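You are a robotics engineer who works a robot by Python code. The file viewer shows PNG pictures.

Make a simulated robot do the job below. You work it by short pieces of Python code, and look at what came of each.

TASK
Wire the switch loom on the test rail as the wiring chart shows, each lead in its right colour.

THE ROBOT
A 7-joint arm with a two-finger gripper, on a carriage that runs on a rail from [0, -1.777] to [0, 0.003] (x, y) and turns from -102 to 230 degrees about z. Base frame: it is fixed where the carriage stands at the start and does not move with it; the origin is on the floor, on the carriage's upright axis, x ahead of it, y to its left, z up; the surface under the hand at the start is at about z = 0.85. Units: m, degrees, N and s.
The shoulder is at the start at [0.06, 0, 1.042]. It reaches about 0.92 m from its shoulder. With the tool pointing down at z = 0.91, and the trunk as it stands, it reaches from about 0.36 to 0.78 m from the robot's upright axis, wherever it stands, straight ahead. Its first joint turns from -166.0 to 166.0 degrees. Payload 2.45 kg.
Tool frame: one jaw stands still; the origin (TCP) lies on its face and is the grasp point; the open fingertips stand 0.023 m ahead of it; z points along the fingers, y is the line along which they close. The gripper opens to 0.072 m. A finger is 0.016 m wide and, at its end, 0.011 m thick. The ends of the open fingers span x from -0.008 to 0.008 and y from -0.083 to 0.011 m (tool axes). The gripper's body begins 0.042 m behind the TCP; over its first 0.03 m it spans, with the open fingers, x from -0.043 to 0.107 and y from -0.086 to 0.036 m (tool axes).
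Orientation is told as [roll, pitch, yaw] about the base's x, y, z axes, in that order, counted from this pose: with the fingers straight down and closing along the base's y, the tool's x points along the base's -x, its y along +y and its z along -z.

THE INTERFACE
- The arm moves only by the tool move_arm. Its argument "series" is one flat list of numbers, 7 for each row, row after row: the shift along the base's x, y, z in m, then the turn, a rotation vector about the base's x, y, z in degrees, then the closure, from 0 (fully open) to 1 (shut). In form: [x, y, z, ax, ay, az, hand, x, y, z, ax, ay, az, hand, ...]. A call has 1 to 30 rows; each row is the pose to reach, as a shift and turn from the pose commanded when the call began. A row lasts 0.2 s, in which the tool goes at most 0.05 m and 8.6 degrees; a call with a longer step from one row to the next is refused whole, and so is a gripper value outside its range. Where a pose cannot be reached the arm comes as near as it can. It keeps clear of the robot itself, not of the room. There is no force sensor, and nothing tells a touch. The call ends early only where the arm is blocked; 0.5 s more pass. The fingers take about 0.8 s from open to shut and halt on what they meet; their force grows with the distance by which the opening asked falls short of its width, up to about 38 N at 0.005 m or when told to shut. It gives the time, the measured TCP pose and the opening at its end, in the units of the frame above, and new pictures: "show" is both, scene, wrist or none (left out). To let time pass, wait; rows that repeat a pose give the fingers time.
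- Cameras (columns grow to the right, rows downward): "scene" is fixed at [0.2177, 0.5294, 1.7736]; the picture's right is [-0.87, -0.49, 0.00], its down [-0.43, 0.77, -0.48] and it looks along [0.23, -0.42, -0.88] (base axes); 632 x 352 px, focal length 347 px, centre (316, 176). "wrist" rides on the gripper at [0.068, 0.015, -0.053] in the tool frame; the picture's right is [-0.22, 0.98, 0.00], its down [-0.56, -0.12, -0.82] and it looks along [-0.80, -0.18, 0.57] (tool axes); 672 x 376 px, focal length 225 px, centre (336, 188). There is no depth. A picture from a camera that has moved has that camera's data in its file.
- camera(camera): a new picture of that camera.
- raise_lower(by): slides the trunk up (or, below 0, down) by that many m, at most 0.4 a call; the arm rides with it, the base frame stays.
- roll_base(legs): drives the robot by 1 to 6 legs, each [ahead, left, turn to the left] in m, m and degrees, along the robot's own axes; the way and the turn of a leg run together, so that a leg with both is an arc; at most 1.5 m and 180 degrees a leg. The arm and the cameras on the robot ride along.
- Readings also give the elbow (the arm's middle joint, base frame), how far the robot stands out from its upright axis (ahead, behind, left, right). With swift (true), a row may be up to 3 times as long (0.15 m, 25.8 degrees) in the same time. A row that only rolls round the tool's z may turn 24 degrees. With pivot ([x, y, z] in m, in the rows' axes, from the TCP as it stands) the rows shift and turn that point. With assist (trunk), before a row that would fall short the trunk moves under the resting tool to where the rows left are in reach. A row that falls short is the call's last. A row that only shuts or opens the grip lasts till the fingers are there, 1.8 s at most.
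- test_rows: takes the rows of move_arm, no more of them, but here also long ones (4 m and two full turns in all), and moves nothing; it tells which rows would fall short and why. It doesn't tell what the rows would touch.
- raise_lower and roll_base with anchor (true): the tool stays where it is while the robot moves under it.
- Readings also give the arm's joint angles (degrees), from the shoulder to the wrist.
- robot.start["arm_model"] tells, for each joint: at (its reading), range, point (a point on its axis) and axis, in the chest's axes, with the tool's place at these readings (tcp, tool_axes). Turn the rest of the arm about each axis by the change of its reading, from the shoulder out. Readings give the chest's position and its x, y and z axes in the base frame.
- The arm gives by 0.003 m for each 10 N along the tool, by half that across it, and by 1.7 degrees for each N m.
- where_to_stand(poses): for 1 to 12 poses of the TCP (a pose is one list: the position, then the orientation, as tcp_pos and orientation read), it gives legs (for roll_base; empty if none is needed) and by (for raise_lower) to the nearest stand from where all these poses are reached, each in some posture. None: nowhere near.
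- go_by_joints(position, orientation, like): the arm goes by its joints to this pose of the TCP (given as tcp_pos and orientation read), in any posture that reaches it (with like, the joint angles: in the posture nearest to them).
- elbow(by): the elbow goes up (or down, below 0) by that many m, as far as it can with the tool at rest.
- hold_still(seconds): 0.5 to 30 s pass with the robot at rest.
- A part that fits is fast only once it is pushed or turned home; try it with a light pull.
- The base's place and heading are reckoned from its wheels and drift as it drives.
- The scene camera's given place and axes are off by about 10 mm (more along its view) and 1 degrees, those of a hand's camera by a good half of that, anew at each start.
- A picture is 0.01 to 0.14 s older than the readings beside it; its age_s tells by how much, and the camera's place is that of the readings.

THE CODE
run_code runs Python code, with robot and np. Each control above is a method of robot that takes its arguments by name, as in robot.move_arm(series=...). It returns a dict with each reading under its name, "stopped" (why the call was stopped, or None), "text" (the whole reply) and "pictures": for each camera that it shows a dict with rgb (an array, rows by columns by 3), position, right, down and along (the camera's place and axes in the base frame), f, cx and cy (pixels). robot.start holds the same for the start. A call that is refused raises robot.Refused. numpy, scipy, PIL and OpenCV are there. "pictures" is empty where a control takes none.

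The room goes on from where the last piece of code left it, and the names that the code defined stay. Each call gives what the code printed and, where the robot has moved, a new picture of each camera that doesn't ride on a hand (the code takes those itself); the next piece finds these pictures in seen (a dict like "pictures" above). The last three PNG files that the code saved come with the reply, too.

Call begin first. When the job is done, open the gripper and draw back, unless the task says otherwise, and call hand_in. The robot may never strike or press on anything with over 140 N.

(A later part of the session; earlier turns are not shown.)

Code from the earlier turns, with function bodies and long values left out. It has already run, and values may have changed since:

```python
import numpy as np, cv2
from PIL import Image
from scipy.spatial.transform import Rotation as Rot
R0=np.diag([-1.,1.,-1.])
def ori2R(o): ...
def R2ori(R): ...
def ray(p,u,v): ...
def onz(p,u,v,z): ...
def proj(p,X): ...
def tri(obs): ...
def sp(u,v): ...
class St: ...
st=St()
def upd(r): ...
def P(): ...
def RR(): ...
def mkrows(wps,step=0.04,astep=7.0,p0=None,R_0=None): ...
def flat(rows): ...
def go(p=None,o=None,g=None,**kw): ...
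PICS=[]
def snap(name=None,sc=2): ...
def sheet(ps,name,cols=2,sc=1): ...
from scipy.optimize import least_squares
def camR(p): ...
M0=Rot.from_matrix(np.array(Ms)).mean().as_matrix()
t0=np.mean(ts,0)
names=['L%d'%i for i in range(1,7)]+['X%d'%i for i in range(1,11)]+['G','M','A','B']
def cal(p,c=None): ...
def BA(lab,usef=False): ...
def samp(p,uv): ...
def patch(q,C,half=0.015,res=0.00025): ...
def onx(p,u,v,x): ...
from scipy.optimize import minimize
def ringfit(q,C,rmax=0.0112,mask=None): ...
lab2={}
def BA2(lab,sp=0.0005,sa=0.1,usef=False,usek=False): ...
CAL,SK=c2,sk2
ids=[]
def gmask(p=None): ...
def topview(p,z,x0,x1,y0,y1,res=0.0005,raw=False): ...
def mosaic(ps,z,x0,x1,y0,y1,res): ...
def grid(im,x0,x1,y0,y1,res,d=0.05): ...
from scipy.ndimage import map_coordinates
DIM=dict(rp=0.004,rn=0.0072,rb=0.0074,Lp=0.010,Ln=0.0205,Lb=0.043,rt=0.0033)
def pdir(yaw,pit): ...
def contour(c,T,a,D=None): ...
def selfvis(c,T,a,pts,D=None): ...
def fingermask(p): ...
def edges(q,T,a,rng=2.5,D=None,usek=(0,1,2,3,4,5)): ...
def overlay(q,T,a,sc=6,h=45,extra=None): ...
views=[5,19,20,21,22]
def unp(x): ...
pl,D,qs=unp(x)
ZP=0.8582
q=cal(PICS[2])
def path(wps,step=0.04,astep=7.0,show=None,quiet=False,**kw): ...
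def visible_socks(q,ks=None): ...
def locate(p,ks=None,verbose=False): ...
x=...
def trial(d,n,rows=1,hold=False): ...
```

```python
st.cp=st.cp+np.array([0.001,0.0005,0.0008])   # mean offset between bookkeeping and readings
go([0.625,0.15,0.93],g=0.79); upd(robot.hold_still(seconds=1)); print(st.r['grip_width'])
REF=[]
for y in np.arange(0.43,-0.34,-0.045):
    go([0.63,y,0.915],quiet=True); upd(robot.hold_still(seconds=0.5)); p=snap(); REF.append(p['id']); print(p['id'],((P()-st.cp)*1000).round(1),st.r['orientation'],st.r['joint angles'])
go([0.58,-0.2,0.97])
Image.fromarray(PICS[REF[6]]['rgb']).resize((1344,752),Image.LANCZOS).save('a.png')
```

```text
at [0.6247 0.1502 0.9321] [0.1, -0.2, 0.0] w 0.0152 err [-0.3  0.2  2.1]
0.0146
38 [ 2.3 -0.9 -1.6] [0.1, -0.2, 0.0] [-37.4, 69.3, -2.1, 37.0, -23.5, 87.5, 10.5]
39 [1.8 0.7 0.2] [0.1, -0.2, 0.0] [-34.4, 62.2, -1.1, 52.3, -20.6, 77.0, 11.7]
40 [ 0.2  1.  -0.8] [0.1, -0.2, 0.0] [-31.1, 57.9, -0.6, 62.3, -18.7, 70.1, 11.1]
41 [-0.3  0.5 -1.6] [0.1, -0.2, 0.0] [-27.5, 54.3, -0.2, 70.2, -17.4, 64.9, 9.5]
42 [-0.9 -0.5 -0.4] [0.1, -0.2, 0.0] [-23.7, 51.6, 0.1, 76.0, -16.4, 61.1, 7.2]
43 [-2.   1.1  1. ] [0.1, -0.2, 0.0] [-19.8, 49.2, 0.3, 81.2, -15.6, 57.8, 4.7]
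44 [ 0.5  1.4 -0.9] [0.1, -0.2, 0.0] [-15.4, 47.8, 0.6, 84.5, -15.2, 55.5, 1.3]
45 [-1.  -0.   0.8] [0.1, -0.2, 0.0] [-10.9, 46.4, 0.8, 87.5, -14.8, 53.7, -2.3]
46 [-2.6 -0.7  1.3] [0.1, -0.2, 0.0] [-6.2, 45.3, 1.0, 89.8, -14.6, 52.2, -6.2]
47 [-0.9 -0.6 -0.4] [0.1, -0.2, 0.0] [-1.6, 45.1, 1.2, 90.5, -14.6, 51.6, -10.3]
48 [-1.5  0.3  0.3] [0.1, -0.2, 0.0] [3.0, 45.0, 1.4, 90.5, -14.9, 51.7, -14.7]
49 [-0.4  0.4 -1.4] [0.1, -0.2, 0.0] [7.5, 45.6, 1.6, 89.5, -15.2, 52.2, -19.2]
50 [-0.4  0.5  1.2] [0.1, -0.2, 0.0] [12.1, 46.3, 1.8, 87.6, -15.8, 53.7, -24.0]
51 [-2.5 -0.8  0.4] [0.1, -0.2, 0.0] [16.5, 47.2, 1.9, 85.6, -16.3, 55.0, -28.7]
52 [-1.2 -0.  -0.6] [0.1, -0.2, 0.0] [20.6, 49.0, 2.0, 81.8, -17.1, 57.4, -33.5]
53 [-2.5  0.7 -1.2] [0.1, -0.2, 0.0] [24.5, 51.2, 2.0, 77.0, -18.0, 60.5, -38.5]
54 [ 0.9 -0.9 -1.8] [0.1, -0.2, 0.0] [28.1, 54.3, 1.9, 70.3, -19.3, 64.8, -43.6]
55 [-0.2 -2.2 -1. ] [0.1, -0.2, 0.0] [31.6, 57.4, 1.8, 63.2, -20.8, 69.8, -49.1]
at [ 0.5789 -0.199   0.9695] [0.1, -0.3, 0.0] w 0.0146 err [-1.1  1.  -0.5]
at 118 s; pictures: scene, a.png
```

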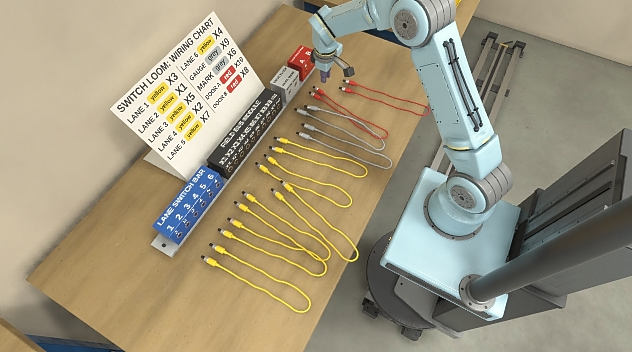

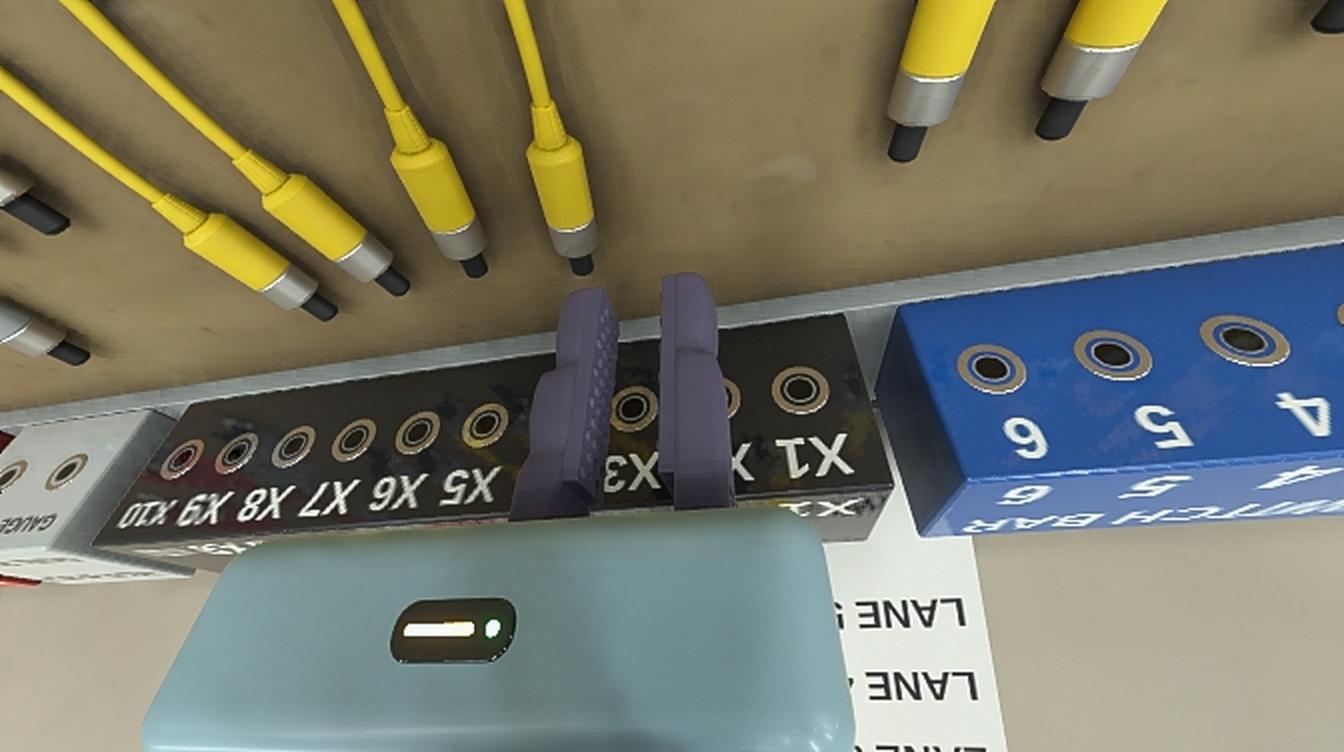

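```python
def toolcam():
    p=dict(position=t0,right=M0[:,0],down=M0[:,1],along=M0[:,2],f=225.2,cx=336.,cy=188.)
    return cal(p)
def fingermask(p,dil=3):
    w=p['w']; q=toolcam(); m=np.zeros((376,672),np.uint8)
    def box(y0,y1,z0,z1,h=0.0085):
        pts=np.array([[x,y,z] for x in(-h,h) for y in(y0,y1) for z in(z0,z1)])
        cv2.fillConvexPoly(m,cv2.convexHull(np.round(proj(q,pts)).astype(np.int32)),1)
    box(-w-0.0125,-w+0.0008,0.004,0.0232);box(-w-0.017,-w+0.0008,-0.018,0.006);box(-w-0.019,-w,-0.045,-0.016)
    cv2.fillPoly(m,[np.array([[65,376],[70,345],[110,280],[122,268],[330,254],[405,252],[416,275],[432,376]])],1)
    cv2.fillPoly(m,[np.array([[331,138],[345,136],[354,140],[359,160],[360,180],[367,254],[337,254],[330,236]])],1)
    return cv2.dilate(m,np.ones((dil,dil),np.uint8))
def visible_socks(q,ks=None):
    fm=fingermask(q); out=[]
    for k in (ks or names):
        th=np.linspace(0,6.283,16); uv=proj(q,SK[k]+0.012*np.c_[0*th,np.cos(th),np.sin(th)])
        if (SK[k]-q['position'])@q['along']<0.03: continue
        if (uv[:,0]<2).any() or (uv[:,0]>669).any() or (uv[:,1]<2).any() or (uv[:,1]>373).any(): continue
        if np.ptp(uv[:,0])<20 or np.ptp(uv[:,1])<14 or abs(SK[k][1]-q['position'][1])>0.16: continue
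        ui=np.round(uv).astype(int)
        if fm[ui[:,1],ui[:,0]].any(): continue
        out.append(k)
    return out
lab3=dict(lab2)
for i in REF+[21]:
    q=cal(PICS[i]); d={k:tuple(proj(q,ringfit(q,SK[k])[0])) for k in visible_socks(q)}
    if d: lab3[i]=d
c3,sk3,D=BA2(lab3,sp=0.0006,sa=0.06)
print(np.c_[D[:,:3]*1000,np.degrees(D[:,3:])].round(2)[14:])
for k,v in sk3.items(): print(k,v)
CAL,SK=c3,sk3; DD=dict(zip(lab3,D))
XF=np.mean([v[0] for v in SK.values()])
def refcam(i):
    cc=CAL.copy(); cc[:6]+=DD[i]; return cal(PICS[i],cc)
RES=0.0004; OY=np.arange(0.46,-0.335,-RES); OZ=np.arange(0.936,0.868,-RES)
def faceview(q,xf):
    Y,Z=np.meshgrid(OY,OZ); X=np.stack([np.full_like(Y,xf),Y,Z],-1); uv=proj(q,X)
    im=samp(q,uv); ok=cv2.remap(1-fingermask(q,5),uv[...,0].astype(np.float32),uv[...,1].astype(np.float32),cv2.INTER_NEAREST)
    ok=ok*(((X-q['position'])@q['along'])>0.03)*(np.abs(Y-q['position'][1])<0.13)
    return im,ok
for xf in (XF-0.001,XF,XF+0.0005,XF+0.001,XF+0.0015,XF+0.002,XF+0.003):
    V=[faceview(refcam(i),xf) for i in REF]
    g=np.array([cv2.cvtColor(v[0],cv2.COLOR_RGB2GRAY).astype(np.float32) for v in V]); w=np.array([v[1] for v in V]).astype(np.float32)
    g=np.array([cv2.GaussianBlur(a,(0,0),1.5)-cv2.GaussianBlur(a,(0,0),5) for a in g]); w=np.array([cv2.erode(a,np.ones((15,15))) for a in w])
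    mu=(g*w).sum(0)/(w.sum(0)+1e-6); zz=(OZ>0.911)&(OZ<0.928)
    print(round(xf,4),(np.abs(g-mu)*w)[:,zz].sum()/w[:,zz].sum())
```

```text
cost 125.98129268117316 rms 0.7886446357918886 cal [  1.5875   0.0575 -23.9482] [-0.0518  0.1926 -0.384 ] [ 0. -0.]
[[ 0.71  0.48  0.22 -0.01  0.02 -0.01]
 [-0.15  0.05 -0.67  0.   -0.01  0.02]
 [ 0.79  0.73 -0.13 -0.01  0.01  0.01]
 [ 0.6  -0.34  0.01  0.01  0.04 -0.01]
 [-0.79  0.05  0.48 -0.   -0.03 -0.  ]
 [-0.45  0.04 -0.37 -0.   -0.01 -0.01]
 [ 0.12 -0.3   0.46  0.01  0.01 -0.  ]
 [ 0.11  0.21 -0.   -0.01  0.01 -0.02]
 [-1.26 -0.51  0.11  0.01 -0.02  0.  ]
 [-0.33 -1.1  -0.79  0.02  0.01  0.01]
 [-0.13 -0.77 -1.18  0.01 -0.01  0.01]
 [ 0.39  0.41 -0.26 -0.01  0.02 -0.  ]
 [ 0.29 -0.47 -0.28  0.01  0.01 -0.01]
 [ 0.31  0.17  0.2  -0.   -0.02  0.03]
 [-0.26 -0.19  0.5   0.01 -0.01  0.02]
 [ 0.21  1.19 -0.02 -0.01  0.    0.02]
 [-1.05 -1.2   1.    0.02 -0.03 -0.  ]
 [ 0.44 -0.2  -0.6   0.01  0.02  0.01]
 [-0.38  0.65  0.42 -0.02 -0.02 -0.01]]
L1 [0.6788 0.429  0.8964]
L2 [0.6787 0.3949 0.8965]
L3 [0.6787 0.3609 0.8965]
L4 [0.6788 0.3269 0.8965]
L5 [0.6787 0.2929 0.8965]
L6 [0.6788 0.2589 0.8965]
X1 [0.6786 0.1989 0.8967]
X2 [0.6787 0.1689 0.8967]
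X3 [0.6786 0.1389 0.8968]
X4 [0.6786 0.1089 0.8968]
X5 [0.6786 0.0789 0.8968]
X6 [0.6787 0.049  0.8967]
X7 [0.6787 0.019  0.8967]
X8 [ 0.6787 -0.011   0.8967]
X9 [ 0.6788 -0.041   0.8967]
X10 [ 0.6787 -0.0711  0.8968]
G [ 0.6787 -0.1411  0.8967]
M [ 0.6788 -0.1811  0.8966]
A [ 0.6788 -0.2512  0.8968]
B [ 0.6788 -0.2962  0.8968]
0.6777 7.533189
0.6787 3.4915361
0.6792 2.7960246
0.6797 4.683891
0.6802 6.805711
0.6807 8.664565
0.6817 11.181866
at 118 s; pictures: none, as the robot has not moved
```

```python
XF=0.679
V=[faceview(refcam(i),XF) for i in REF]
Yg=np.meshgrid(OY,OZ)[0]
Wt=np.array([cv2.GaussianBlur(cv2.erode(v[1].astype(np.float32),np.ones((9,9))),(0,0),2)*np.exp(-((Yg-refcam(i)['position'][1]-0.01)/0.06)**2) for v,i in zip(V,REF)])
ORTHO=(np.array([v[0] for v in V])*Wt[...,None]).sum(0)/(Wt.sum(0)[...,None]+1e-9)
o8=ORTHO.clip(0,255).astype(np.uint8)
Image.fromarray(np.vstack([o8[:,:990],o8[:,990:1980]])).save('a.png')
OG=cv2.GaussianBlur(ORTHO.min(2).astype(np.float32),(0,0),1.0)
# label patches: one per socket
def labelpatch(k):
    hy=0.0145 if k[0]!='G' and k[0]!='M' else 0.018
    iy=np.where(np.abs(OY-SK[k][1])<hy)[0][::2]
    zt=0.9255 if k in 'AB' else 0.9295
    iz=np.where((OZ>0.9085)&(OZ<zt))[0][::2]
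    IY,IZ=np.meshgrid(iy,iz)
    return np.stack([np.full(IY.shape,XF),OY[IY],OZ[IZ]],-1).reshape(-1,3),OG[IZ,IY].ravel()
LP={k:labelpatch(k) for k in names}
def moved(q,tcp,x):
    q2=dict(q); Rr=Rot.from_rotvec(x[3:6]).as_matrix(); q2['position']=tcp+x[:3]+Rr@(q['position']-tcp)
    for n in('right','down','along'): q2[n]=Rr@q[n]
    return q2
def locate(p,verbose=False):
    q=cal(p); fm=fingermask(p,7); G=cv2.GaussianBlur(p['rgb'].min(2).astype(np.float32),(0,0),0.5)
    obs=[];XS=[];Ws=[];ks=[]
    for k in names:
        X,ref=LP[k]
        if abs(SK[k][1]-q['position'][1])>0.14 or (SK[k]-q['position'])@q['along']<0.03: continue
        uv=proj(q,X); ui=np.round(uv).astype(int)
        ok=(ui[:,0]>4)&(ui[:,0]<667)&(ui[:,1]>4)&(ui[:,1]<371)
        ok[ok]=fm[ui[ok,1],ui[ok,0]]==0
        if ok.mean()<0.6 or ref[ok].std()<12: continue
        Xo=X[ok]; rf=ref[ok]; rf=(rf-rf.mean())/rf.std()
        def cost(d):
            u=proj(q,Xo+[0,d[0]*1e-3,d[1]*1e-3]); v=map_coordinates(G,[u[:,1],u[:,0]],order=1)
            return -((v-v.mean())*rf).mean()/(v.std()+1e-6)
        b=min((cost((a,c)),a,c) for a in np.arange(-3,3.1,1) for c in np.arange(-3,3.1,1))
        s=minimize(cost,b[1:],method='Nelder-Mead',options=dict(xatol=0.02,fatol=1e-4,initial_simplex=np.array(b[1:])+np.array([[0,0],[.5,0],[0,.5]])))
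        if s.fun>-0.75: continue
        C=Xo.mean(0); XS.append(C); obs.append(proj(q,C+[0,s.x[0]*1e-3,s.x[1]*1e-3])); ks.append(k)
    for k in visible_socks(q,[k for k in names if k not in FILLED]):
        X,f=ringfit(q,SK[k])
        if f<9: XS.append(SK[k]); obs.append(proj(q,X)); ks.append('o'+k)
    if not ks: return np.zeros(6),dict(q,n=0)
    XS=np.array(XS);obs=np.array(obs)
    s=least_squares(lambda x:np.r_[((proj(moved(q,p['tcp'],x),XS)-obs)/0.2).ravel(),x[:3]/0.0006,x[3:]/np.radians(0.05)],np.zeros(6),x_scale=0.001,loss='soft_l1')
    q2=moved(q,p['tcp'],s.x); q2['n']=len(ks); q2['rms']=(proj(q2,XS)-obs).std()
    if verbose: print(ks,'rms',round(q2['rms'],2))
    return s.x,q2
FILLED=set()
for i in REF[::3]+[21,2]:
    FILLED=set(names); x1,_=locate(PICS[i],True); FILLED=set(); x2,_=locate(PICS[i])
    print(i,(x1[:3]*1000).round(2),(x2[:3]*1000).round(2),((refcam(i)['position']-cal(PICS[i])['position'])*1000).round(2))
def fitplug(qs,T,yaw,pit=0.0,free=(0,1,3),rngs=(5,3,2,1.5),prior=None,usek=(0,1,2,3,4,5)):
    x=np.r_[T,yaw,pit].astype(float); free=list(free); x00=x.copy()
    for rng in rngs:
        E=[edges(q,x[:3],pdir(x[3],x[4]),rng,usek=usek) for q in qs]
        def res(y):
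            z=x.copy(); z[free]=y
            out=[W*((proj(q,contour(q['position'],z[:3],pdir(z[3],z[4]))[0])-e)*n).sum(1)/0.3 for q,(e,n,W,k) in zip(qs,E)]
            out.append(prior(z) if prior else (z-x00)/np.array([.01,.01,.01,.3,.3]))
            return np.concatenate(out)
        s=least_squares(res,x[free],x_scale=np.array([.001,.001,.001,.02,.02])[free],loss='soft_l1',max_nfev=20); x[free]=s.x
    r=res(s.x); W=np.concatenate([e[2] for e in E]); r=r[:len(W)]
    return x,(int((W>0.2).sum()),round(float(np.median(np.abs(r[W>0.2]/W[W>0.2]))*0.3),2) if (W>0.2).any() else 9)
px=dict(Y1a=((194,221),(196,312)),Y1b=((270,220),(273,312)),Y2a=((361,209),(364,301)),Y2b=((442,219),(440,310)),Y3a=((544,191),(539,283)),Y3b=((619,196),(608,287)),
Y4a=((715,333),(694,423)),Y4b=((787,352),(766,443)),Y5a=((821,153),(806,243)),Y5b=((899,166),(881,257)),Y6a=((964,160),(975,251)),Y6b=((1038,149),(1051,241)),
G1a=((1141,256),(1147,348)),G1b=((1218,252),(1222,345)),G2a=((1304,146),(1306,238)),G2b=((1359,191),(1379,281)),R1a=((1482,159),(1469,250)),R1b=((1542,160),(1520,249)),R2a=((1620,325),(1628,416)),R2b=((1695,317),(1703,408)))
PL={}
ims=[]
for k,(a,b) in px.items():
    A=np.array([0.72-a[1]*.0005,0.54-a[0]*.0005]);Bb=np.array([0.72-b[1]*.0005,0.54-b[0]*.0005]); yaw=np.arctan2(*(A-Bb)[::-1])
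    qs=sorted([cal(PICS[i]) for i in ids],key=lambda q:abs(q['position'][1]-A[1]))[:2]
    x,f=fitplug(qs,[A[0],A[1],ZP],yaw); PL[k]=x; print(k,x[:2],np.degrees(x[3]).round(1),f)
```

```text
['L4', 'oL4', 'oL5'] rms 0.07
38 [0.82 0.43 0.18] [0.82 0.43 0.18] [0.6  0.6  0.27]
['L1', 'L2', 'L3', 'L4', 'X1', 'oL1', 'oL2', 'oL3', 'oL4', 'oX1', 'oX2'] rms 0.06
41 [-0.05  0.67 -0.31] [-0.05  0.67 -0.31] [-0.05  0.63 -0.28]
['L5', 'L6', 'X1', 'X5', 'X6', 'oL4', 'oL5', 'oL6', 'oX1', 'oX6'] rms 0.04
44 [ 0.21  0.11 -0.52] [ 0.21  0.11 -0.52] [ 0.23  0.08 -0.51]
['X2', 'X3', 'X4', 'X5', 'X6', 'X10', 'oX2', 'oX3', 'oX4', 'oX5', 'oX10'] rms 0.05
47 [-1.43 -0.08 -0.42] [-1.43 -0.08 -0.42] [-1.32 -0.04 -0.45]
['X6', 'X7', 'X8', 'X9', 'X10', 'oX6', 'oX7', 'oX8', 'oX9', 'oX10'] rms 0.03
50 [-0.5   0.38 -0.22] [-0.5   0.38 -0.22] [-0.42  0.39 -0.22]
['G', 'M', 'oX10', 'oG', 'oM'] rms 0.02
53 [0.68 0.06 1.05] [0.68 0.06 1.05] [0.7  0.06 0.99]
['L1', 'L2', 'oL1', 'oL2', 'oL5', 'oL6'] rms 0.06
21 [ 0.76 -0.64  0.28] [ 0.76 -0.64  0.28] [ 0.61 -0.53  0.3 ]
['L6', 'X1', 'X2', 'X3', 'X6', 'X7', 'X8', 'oL6', 'oX1', 'oX2', 'oX3', 'oX6', 'oX7', 'oX8'] rms 0.05
2 [0.33 0.18 0.38] [0.33 0.18 0.38] [ 0.31 -0.05  0.36]
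Y1a [0.6094 0.4435] 1.6 (142, 0.13)
Y1b [0.6104 0.4054] 1.7 (76, 0.1)
Y2a [0.6163 0.3597] 2.1 (142, 0.1)
Y2b [0.611  0.3197] -1.0 (71, 0.08)
Y3a [0.6246 0.2687] -3.9 (142, 0.2)
Y3b [0.623  0.2316] -7.1 (142, 0.56)
Y4a [0.5535 0.1828] -14.2 (145, 0.49)
Y4b [0.5437 0.1458] -14.7 (146, 0.55)
Y5a [0.6436 0.1287] -11.1 (142, 0.5)
Y5b [0.6377 0.0914] -11.2 (93, 0.14)
Y6a [0.6397 0.0591] 8.5 (112, 0.37)
Y6b [0.6454 0.0219] 9.3 (142, 0.53)
G1a [ 0.5922 -0.0295] 3.7 (82, 0.19)
G1b [ 0.5944 -0.0681] 3.2 (141, 0.49)
G2a [ 0.6474 -0.1125] 0.9 (142, 0.57)
G2b [ 0.6246 -0.1385] 13.2 (102, 0.18)
R1a [ 0.6405 -0.201 ] -8.8 (142, 0.17)
R1b [ 0.6401 -0.2305] -14.3 (142, 0.18)
R2a [ 0.5583 -0.2702] 5.6 (141, 0.27)
R2b [ 0.5621 -0.308 ] 5.6 (137, 0.21)
at 118 s; pictures: a.png
```

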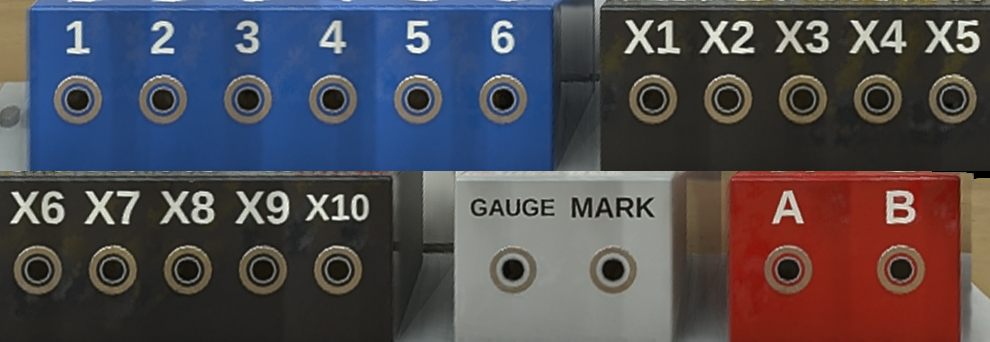

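```python
for k,ii in (('Y5a',[44,43,2,17]),('Y5b',[45,44,2,17]),('Y6b',[45,46,10,16]),('R1a',[53,11,15]),('Y2a',[3,4,21,19])):
    qs=[locate(PICS[i])[1] for i in ii]
    x,f=fitplug(qs,PL[k][:3],PL[k][3],free=(0,1,2,3,4)); print(k,x,f)
SG=0.034; HZ=0.018
def gw(w): return float(np.clip(1-(w+0.0005)/0.072,0,1))
def look(name=None,wait=True):
    if wait: upd(robot.hold_still(seconds=0.5))
    p=snap(name); x,q=locate(p)
    q['ttcp']=p['tcp']+x[:3]
    Rt=camR(cal(p,np.zeros(7)))@M0.T
    q['tR']=Rot.from_rotvec(x[3:6]).as_matrix()@Rt
    st.q=q
    return q
def grasp_pose(x,clear=0.002,dz=0.0,sg=None):
    a=pdir(x[3],0); n=np.array([-a[1],a[0],0])
    return x[:3]-a*(sg or SG)+n*(0.0075+clear)+[0,0,HZ+dz],[0,0,np.degrees(x[3])]
def crop(q,name,box=(220,60,460,270),sc=5,plug=None,extra=None):
    im=cv2.resize(q['rgb'][box[1]:box[3],box[0]:box[2]],None,fx=sc,fy=sc,interpolation=cv2.INTER_CUBIC)
    def pt(u): return tuple(int(round(v)) for v in (u-np.array(box[:2])+.5)*sc-.5)
    if plug is not None:
        T,a=plug[:3],pdir(plug[3],plug[4]); pts,_,_=contour(q['position'],T,a); ok=selfvis(q['position'],T,a,pts)
        for u in proj(q,pts[ok]): cv2.circle(im,pt(u),1,(0,255,255),-1)
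    if extra is not None:
        for u in proj(q,extra): cv2.circle(im,pt(u),1,(255,0,255),-1)
    if name: Image.fromarray(im).save(name)
    return im
x=PL['Y6b']; p_,o_=grasp_pose(x,clear=0.012,dz=0.03)
go([p_[0],p_[1],0.96],o_,g=gw(0.04)); go(p_,o_)
q=look('a.png'); x2,f=fitplug([q],x[:3],x[3]); print(x,x2,f,q['n'],q['ttcp'])
crop(q,'b.png',plug=x2)
```

```text
Y5a [ 0.6433  0.129   0.8588 -0.1912 -0.0199] (268, 0.17)
Y5b [ 0.6365  0.0915  0.8583 -0.1966 -0.0341] (219, 0.22)
Y6b [ 0.6442  0.0222  0.8591  0.1564 -0.0044] (276, 0.1)
R1a [ 0.6391 -0.2009  0.8591 -0.1512  0.0016] (205, 0.15)
Y2a [ 0.6159  0.3597  0.8588  0.0384 -0.0032] (218, 0.12)
at [0.6073 0.0367 0.9587] [0.0, 0.0, 9.3] w 0.0408 err [-1.4  1.1 -1.3]
at [0.6089 0.0372 0.9036] [0.1, 0.0, 9.3] w 0.0408 err [ 0.2  1.6 -2.6]
[0.6454 0.0219 0.8582 0.1624 0.    ] [0.6453 0.0221 0.8582 0.1561 0.    ] (59, 0.21) 9 [0.6093 0.037  0.9026]
at 121 s; pictures: scene, a.png, b.png
```

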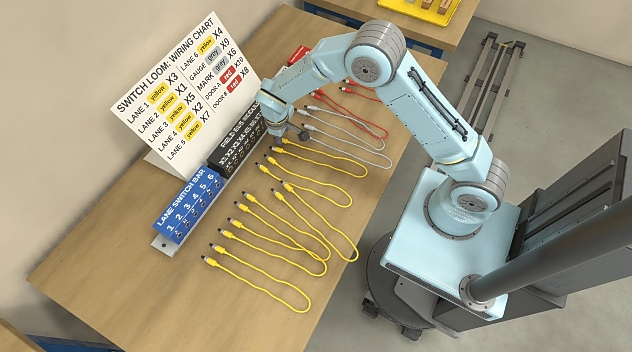

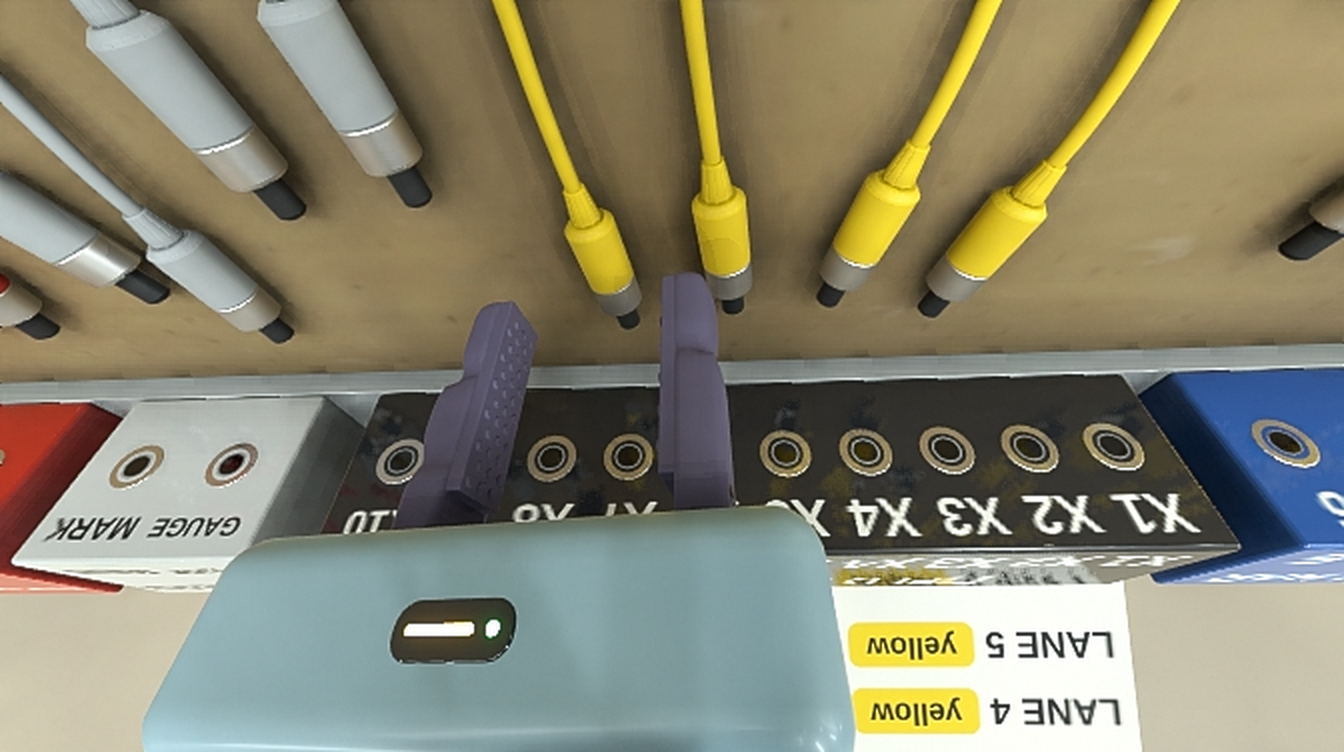

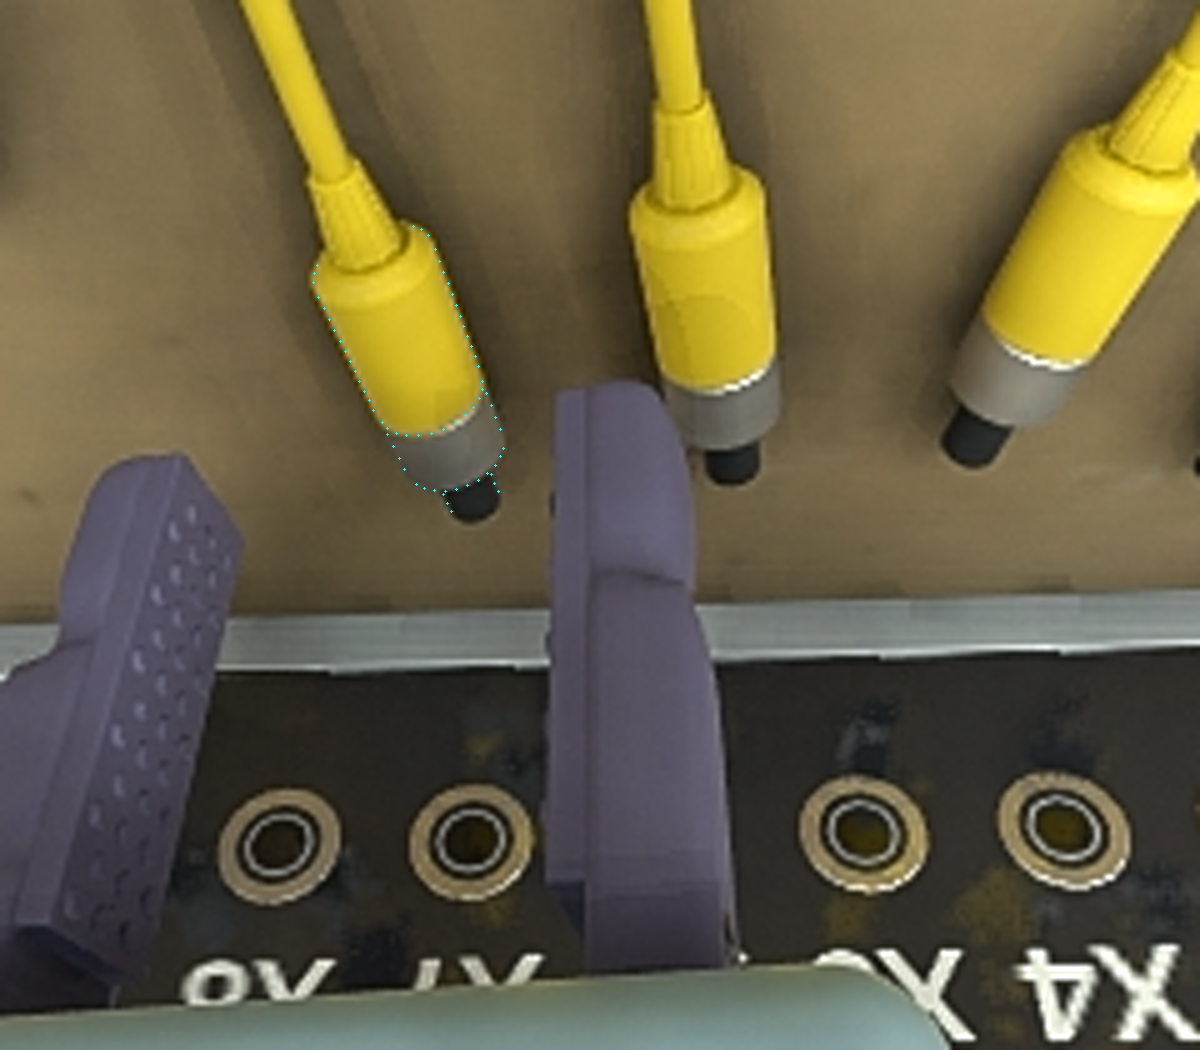

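```python
ZP=0.859
for k in PL: PL[k][2]=ZP
x=np.array([0.6442,0.0222,ZP,0.1564,0]); 
p_,o_=grasp_pose(x,clear=0.003,dz=0.02); go(p_,o_,g=gw(0.026))
p_,o_=grasp_pose(x,clear=0.002,dz=0.001); go(p_,o_,step=0.01)
q=look(); x2,f=fitplug([q],x[:3],x[3]); print(x2,f,q['n'],'tcp err',(q['ttcp']-p_)*1000)
crop(q,'a.png',plug=x2)
p_,o_=grasp_pose(x,clear=0.0,dz=0.001); go(p_,o_); go(g=1.0)
q=look(); x3,f=fitplug([q],x[:3],x[3]); print(x3,f,q['n'],'tcp err',(q['ttcp']-p_)*1000, st.r['grip_width'])
print('in hand',q['tR'].T@(x3[:3]-q['ttcp']))
crop(q,'b.png',plug=x3); qg=q
```

```text
at [0.6084 0.0282 0.8962] [0.0, 0.1, 8.8] w 0.0266 err [-0.6  0.9 -0.8]
at [0.6094 0.0271 0.8787] [0.1, 0.0, 8.5] w 0.0266 err [0.3 0.8 0.7]
[0.6441 0.022  0.859  0.1517 0.    ] (48, 0.25) 6 tcp err [-0.6743  0.8003  0.6101]
at [0.6102 0.0249 0.8777] [0.1, 0.0, 8.8] w 0.0266 err [ 0.8  0.6 -0.3]
at [0.6102 0.0249 0.8778] [0.1, 0.0, 8.8] w 0.0132 err [ 0.8  0.6 -0.2]
[0.6437 0.0255 0.859  0.1681 0.    ] (17, 0.14) 6 tcp err [ 0.7612  1.2679 -0.518 ] 0.0132
in hand [-0.0331 -0.0052  0.0185]
at 125 s; pictures: scene, a.png, b.png
```

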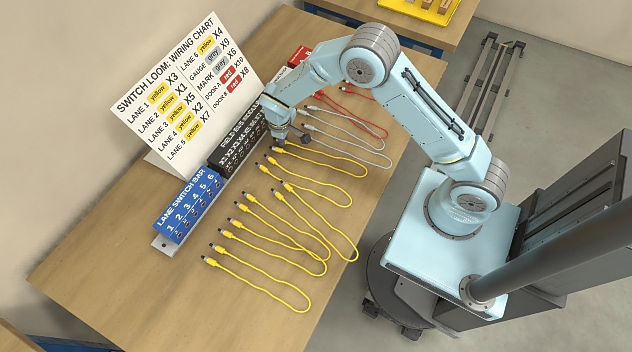

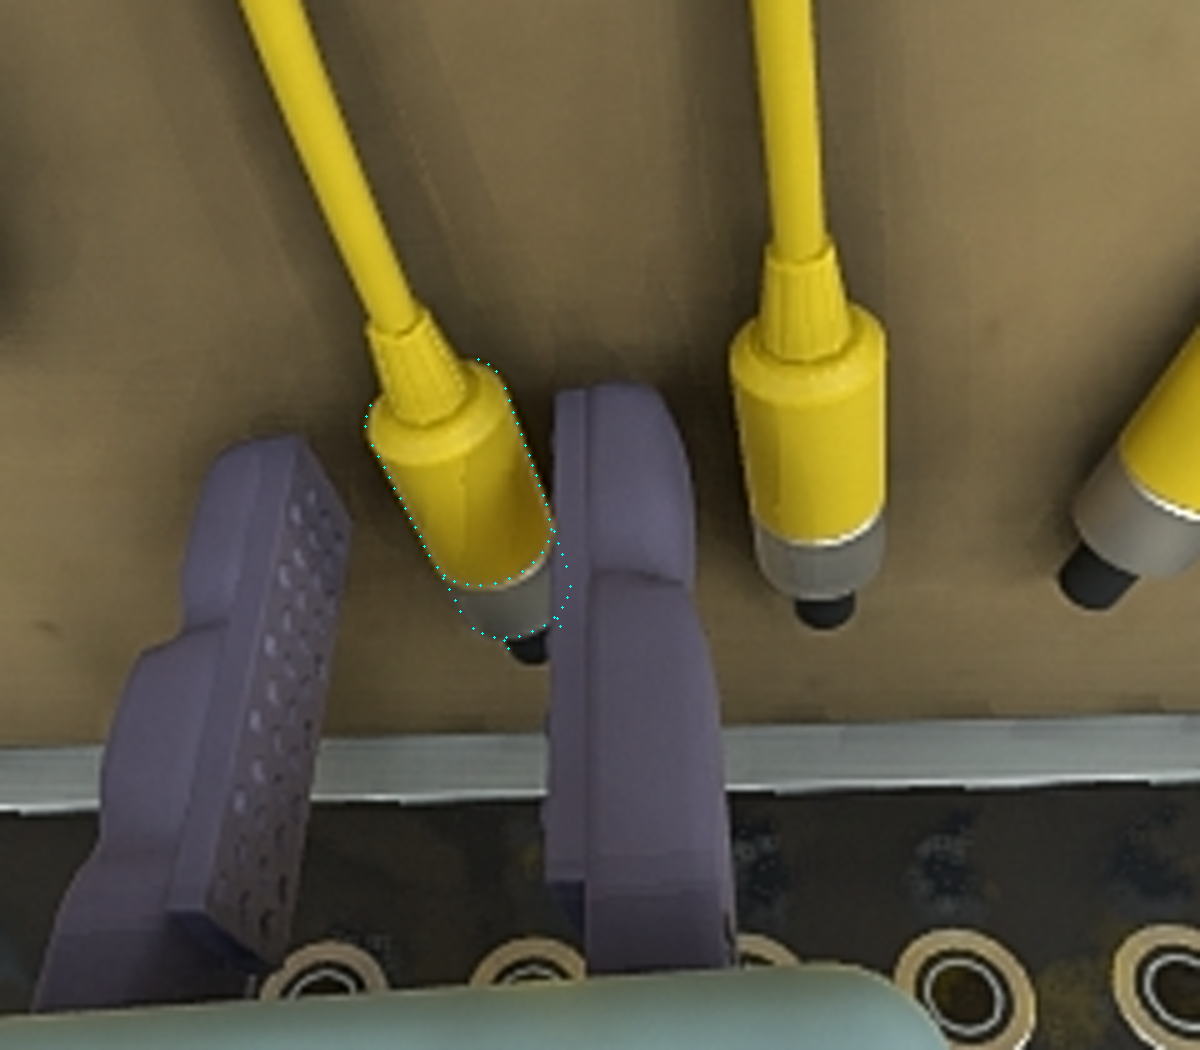

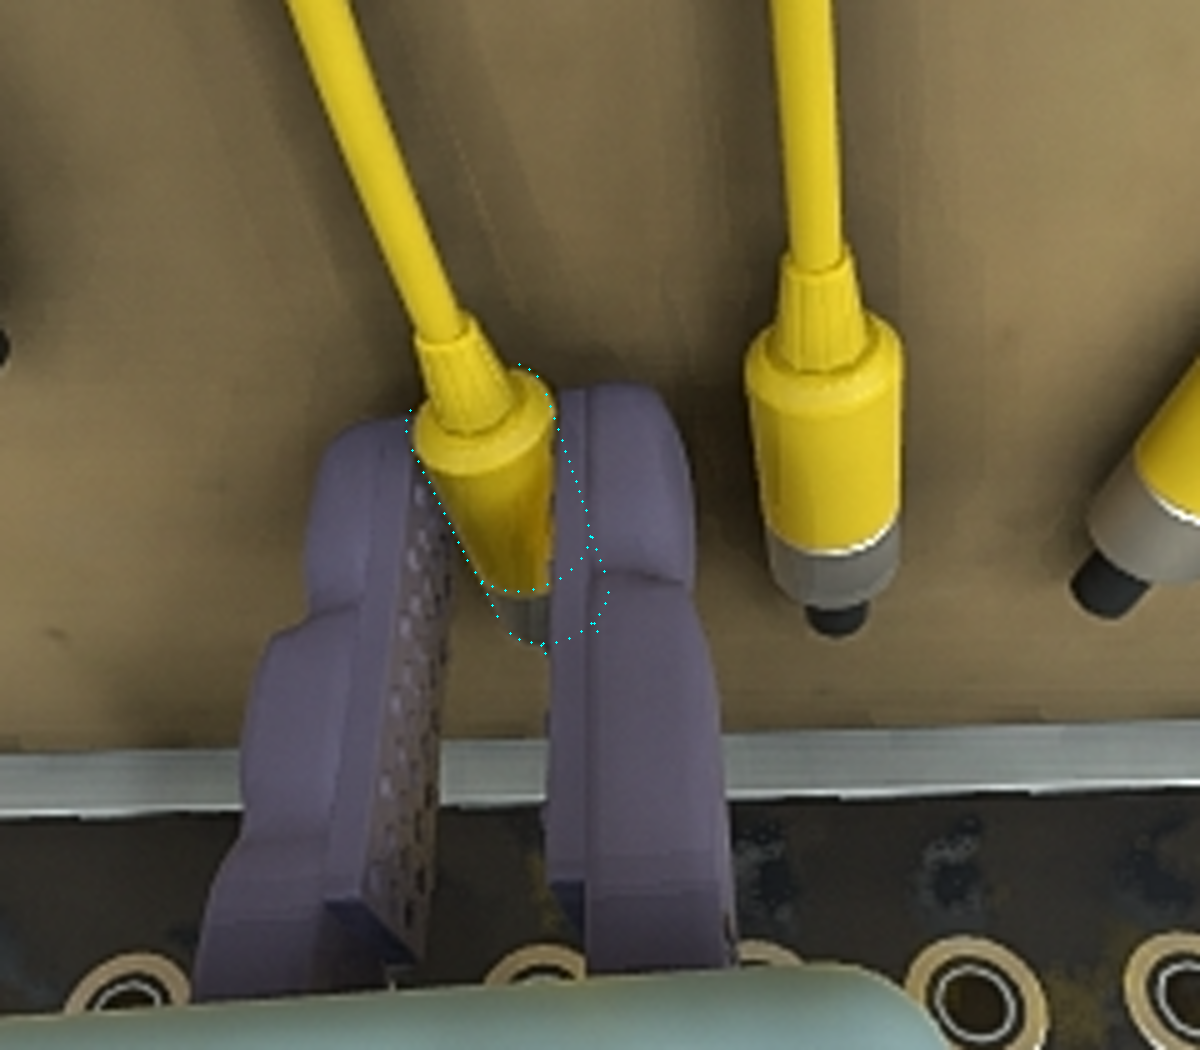

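```python
DIM.update(Lb=0.0435,Lbb=0.046,rbb=0.0046,Lbe=0.058,rbe=0.0033)
def contour(c,T,a,D=None):
    D=D or DIM
    w=(c-T)-((c-T)@a)*a; d=np.linalg.norm(w); e1=w/d; e2=np.cross(a,e1); sc=-(c-T)@a
    pts=[];tan=[];kind=[]
    for r,s0,s1,n,k in ((D['rp'],0.0015,D['Lp']-0.001,6,0),(D['rn'],D['Lp']+0.001,D['Ln']-0.001,5,1),(D['rb'],D['Ln']+0.0015,D['Lb']-0.001,12,2)):
        ca=r/d; sa=np.sqrt(1-ca*ca)
        for sg in(-1,1):
            for s in np.linspace(s0,s1,n):
                pts.append(T-a*s+r*(ca*e1+sg*sa*e2));tan.append(a);kind.append(k)
    for r,s,n,k,h in ((D['rt'],0,7,3,55),(D['rn'],D['Lp'],13,4,75),(D['rb'],D['Ln'],13,5,75),(D['rb'],D['Lb'],11,8,60)):
        for t in np.radians(np.linspace(-h,h,n)):
            pts.append(T-a*s+r*(np.cos(t)*e1+np.sin(t)*e2));tan.append(-np.sin(t)*e1+np.cos(t)*e2);kind.append(k)
    for t in np.radians([95,105,115,-95,-105,-115]):
        pts.append(T-a*D['Lb']+D['rb']*(np.cos(t)*e1+np.sin(t)*e2));tan.append(-np.sin(t)*e1+np.cos(t)*e2);kind.append(6)
    m=(D['rbe']-D['rbb'])/(D['Lbe']-D['Lbb']); ca=np.clip((D['rbb']+m*(sc-D['Lbb']))/d,-.9,.9); sa=np.sqrt(1-ca*ca)
    for sg in(-1,1):
        for s in np.linspace(D['Lbb']+0.006,D['Lbe']-0.001,5):
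            e=ca*e1+sg*sa*e2
            pts.append(T-a*s+(D['rbb']+m*(s-D['Lbb']))*e);tan.append(-a+m*e);kind.append(7)
    return np.array(pts),np.array(tan),np.array(kind)
def tightmask(p):
    m=np.zeros((376,672),np.uint8)
    cv2.fillPoly(m,[np.array([[65,376],[70,345],[110,280],[122,268],[330,254],[405,252],[416,275],[432,376]])],1)
    cv2.fillPoly(m,[np.array([[331,138],[345,136],[354,140],[359,160],[360,180],[367,254],[337,254],[330,236]])],1)
    return cv2.dilate(m,np.ones((5,5),np.uint8))
ALLK=(0,1,2,3,4,5,6,7,8)
sets=[('Y5a',[44,43,2,17,57,58]),('Y5b',[45,44,2,17,57,58]),('Y6a',[45,46,57,58,59]),('Y1a',[21,22,19]),('Y2a',[3,4,21,19])]
print(len(PICS),qg['id'])
sets=[(k,[locate(PICS[i])[1] for i in ii if i<len(PICS)]) for k,ii in sets]
keys=['rp','rn','rb','Lp','Ln','rt','Lb','rbb','rbe']
x=np.concatenate([fitplug(qs,PL[k][:3],PL[k][3],free=(0,1,2,3,4))[0] for k,qs in sets]+[[DIM[k] for k in keys]])
N=len(sets)
for rng in (2.5,2,1.5,1.5):
    def un(x): 
        D=dict(DIM);D.update(zip(keys,x[5*N:])); return [(x[5*i:5*i+3],pdir(x[5*i+3],x[5*i+4])) for i in range(N)],D
    pl,D=un(x); E=[[edges(q,T,a,rng,D,ALLK) for q in qs] for (T,a),(k,qs) in zip(pl,sets)]
    def res(x):
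        pl,D=un(x)
        return np.concatenate([W*((proj(q,contour(q['position'],T,a,D)[0])-e)*n).sum(1)/0.3 for (T,a),(k,qs),Ee in zip(pl,sets,E) for q,(e,n,W,kk) in zip(qs,Ee)])
    x=least_squares(res,x,x_scale=np.r_[[.001,.001,.001,.02,.02]*N,[.001]*len(keys)],loss='cauchy',max_nfev=8).x
print(x[:5*N].reshape(-1,5)); print(dict(zip(keys,(x[5*N:]*1000).round(2))))
DIM.update(un(x)[1])
qg['fm']=tightmask(qg)
for free in ((0,1,3),(0,1,2,3,4)):
    x4,f=fitplug([qg],x3[:3],x3[3],free=free,usek=ALLK,rngs=(2.5,2,1.5)); print(x4,f,'in hand',qg['tR'].T@(x4[:3]-qg['ttcp']),qg['tR'].T@pdir(x4[3],x4[4]))
x4,f=fitplug([qg],x3[:3],x3[3],usek=ALLK,rngs=(2.5,2,1.5))
crop(qg,'b.png',plug=x4,box=(270,100,380,210),sc=10);
```

```text
59 58
[[ 0.657   0.1265  0.8592 -0.1862 -0.0004]
 [ 0.65    0.0893  0.8592 -0.1868 -0.0019]
 [ 0.6522  0.0619  0.8593  0.1573  0.002 ]
 [ 0.6232  0.4439  0.8587  0.0302 -0.0019]
 [ 0.63    0.3602  0.8589  0.0371  0.    ]]
{'rp': np.float64(3.79), 'rn': np.float64(7.39), 'rb': np.float64(7.54), 'Lp': np.float64(26.16), 'Ln': np.float64(37.1), 'rt': np.float64(2.66), 'Lb': np.float64(57.68), 'rbb': np.float64(9.77), 'rbe': np.float64(5.16)}
[0.6427 0.0251 0.859  0.1555 0.    ] (42, 0.38) in hand [-0.032  -0.0055  0.0185] [-1.      0.0025  0.0006]
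[0.6476 0.0275 0.8639 0.2224 0.1941] (43, 0.26) in hand [-0.0372 -0.0038  0.0136] [-0.979   0.0685 -0.1921]
at 125 s; pictures: b.png
```

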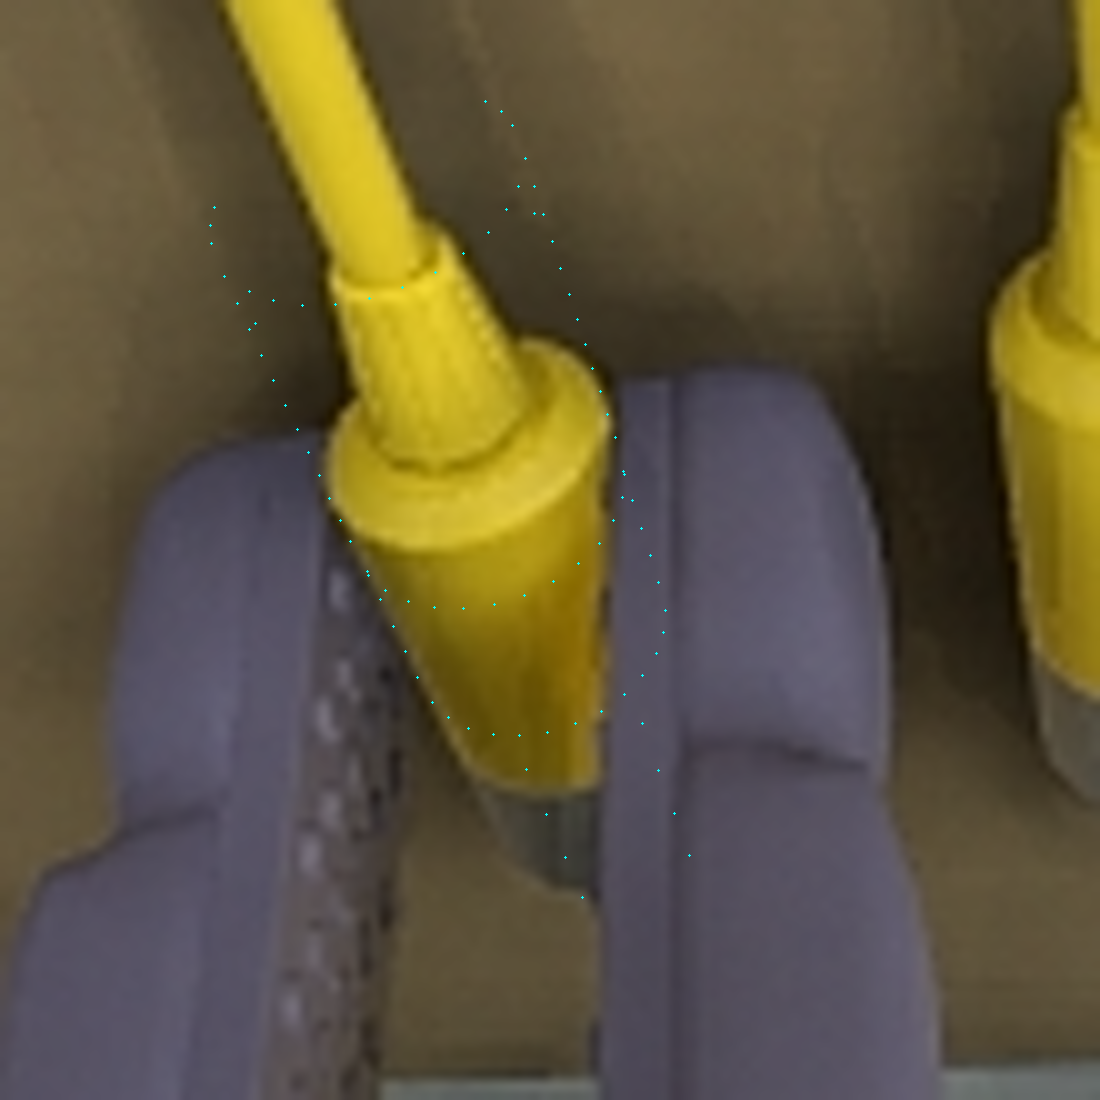

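```python
DIM.update(rp=0.0038,rn=0.0074,rb=0.0075,Lp=0.012,Ln=0.023,Lb=0.0435,rt=0.003,Lbb=0.046,rbb=0.0046,Lbe=0.058,rbe=0.0033)
keys=['Ln','Lb','rbb','rbe']
x=np.concatenate([fitplug(qs,PL[k][:3],PL[k][3],free=(0,1,2,3,4))[0] for k,qs in sets]+[[DIM[k] for k in keys]])
for rng in (2.5,2,1.5,1.5):
    pl,D=un(x); E=[[edges(q,T,a,rng,D,ALLK) for q in qs] for (T,a),(k,qs) in zip(pl,sets)]
    x=least_squares(res,x,x_scale=np.r_[[.001,.001,.001,.02,.02]*N,[.001]*len(keys)],loss='cauchy',max_nfev=8).x
print(x[:5*N].reshape(-1,5)); print(dict(zip(keys,(x[5*N:]*1000).round(2))))
DIM.update(un(x)[1])
for free in ((0,1,3),(0,1,2,3,4)):
    x4,f=fitplug([qg],x3[:3],x3[3],free=free,usek=ALLK,rngs=(2.5,2,1.5)); print(x4,f,'in hand',qg['tR'].T@(x4[:3]-qg['ttcp']),qg['tR'].T@pdir(x4[3],x4[4]))
x4,f=fitplug([qg],x3[:3],x3[3],usek=ALLK,rngs=(2.5,2,1.5))
crop(qg,'b.png',plug=x4,box=(270,100,380,210),sc=10);
```

```text
[[ 0.6431  0.1291  0.8592 -0.1862 -0.0033]
 [ 0.6361  0.0919  0.8592 -0.1871 -0.0047]
 [ 0.6381  0.0597  0.8592  0.1571 -0.0012]
 [ 0.6091  0.4435  0.8587  0.0302 -0.0031]
 [ 0.6158  0.3597  0.8588  0.038  -0.0028]]
{'Ln': np.float64(22.88), 'Lb': np.float64(43.56), 'rbb': np.float64(4.88), 'rbe': np.float64(2.14)}
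[0.6444 0.0259 0.859  0.1686 0.    ] (51, 0.19) in hand [-0.0339 -0.0049  0.0185] [-0.9999  0.0155  0.0007]
[ 0.6441  0.0254  0.8581  0.1561 -0.0274] (51, 0.14) in hand [-0.0335 -0.0054  0.0194] [-0.9996  0.003   0.0281]
at 125 s; pictures: b.png
```

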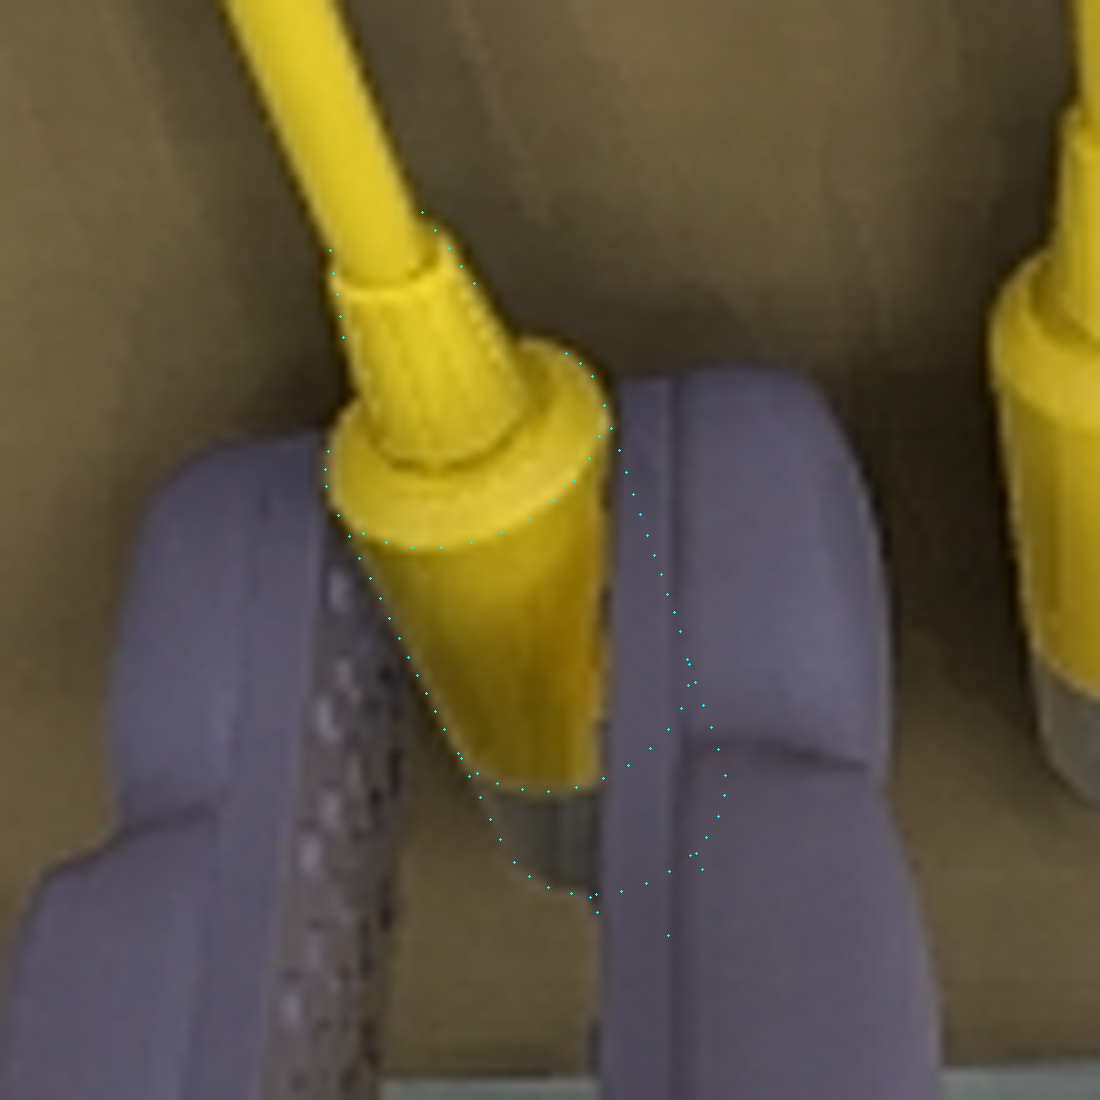

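```python
DIM.update(Lbe=0.055,rbe=0.00285)
def handcam(p):
    c=toolcam(); q=dict(c)
    for n in('position','right','down','along'): q[n]=R0@c[n]
    q['rgb']=p['rgb']; q['fm']=tightmask(p); q['w']=p['w']; return q
def fithand(p,h0,rngs=(3,2,1.5),spit=2.0):
    q=handcam(p); g0=h0[:3]-pdir(h0[3],h0[4])*SG
    def prior(z):
        g=z[:3]-pdir(z[3],z[4])*SG
        return np.r_[(g-g0)/[0.003,0.001,0.0003],z[3]/np.radians(0.5),(z[4]-h0[4])/np.radians(spit)]
    x,f=fitplug([q],h0[:3],h0[3],h0[4],free=(0,1,2,3,4),rngs=rngs,prior=prior,usek=ALLK)
    return x,f,q
def hfmt(h): return 'tip %s mm yaw %.1f pit %.1f'%((h[:3]*1000).round(1),np.degrees(h[3]),np.degrees(h[4]))
def tipw(q,h): return q['ttcp']+q['tR']@R0@h[:3]
h0=np.r_[R0@(qg['tR'].T@(x4[:3]-qg['ttcp'])),0,0]
h,f,_=fithand(qg,h0); print(hfmt(h),f)
go(st.cp+[-0.005,0,0.045],step=0.015)
S=SK['X7']; tgt=np.array([XF-0.008,S[1],S[2]])-h[:3]
go(tgt,[0,0,0],step=0.015)
q=look('a.png'); h2,f,qh=fithand(q,h); print(hfmt(h2),f,st.r['grip_width'],q['n'],'tip-socket',((tipw(q,h2)-S)*1000).round(1))
crop(qh,'b.png',plug=h2,box=(270,100,380,210),sc=10);
```

```text
tip [ 34.3  -5.4 -19.5] mm yaw 0.1 pit -1.6 (51, 0.13)
at [0.6041 0.0236 0.9223] [0.1, 0.0, 8.8] w 0.0132 err [-0.3 -0.7 -0.7]
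at [0.6367 0.0258 0.9167] [0.2, 0.1, 0.0] w 0.0132 err [-0.   1.4  0.5]
tip [ 34.3  -5.2 -18.7] mm yaw 0.2 pit -0.8 (51, 0.09) 0.0132 11 tip-socket [-7.6  1.7  1.5]
at 128 s; pictures: scene, a.png, b.png
```

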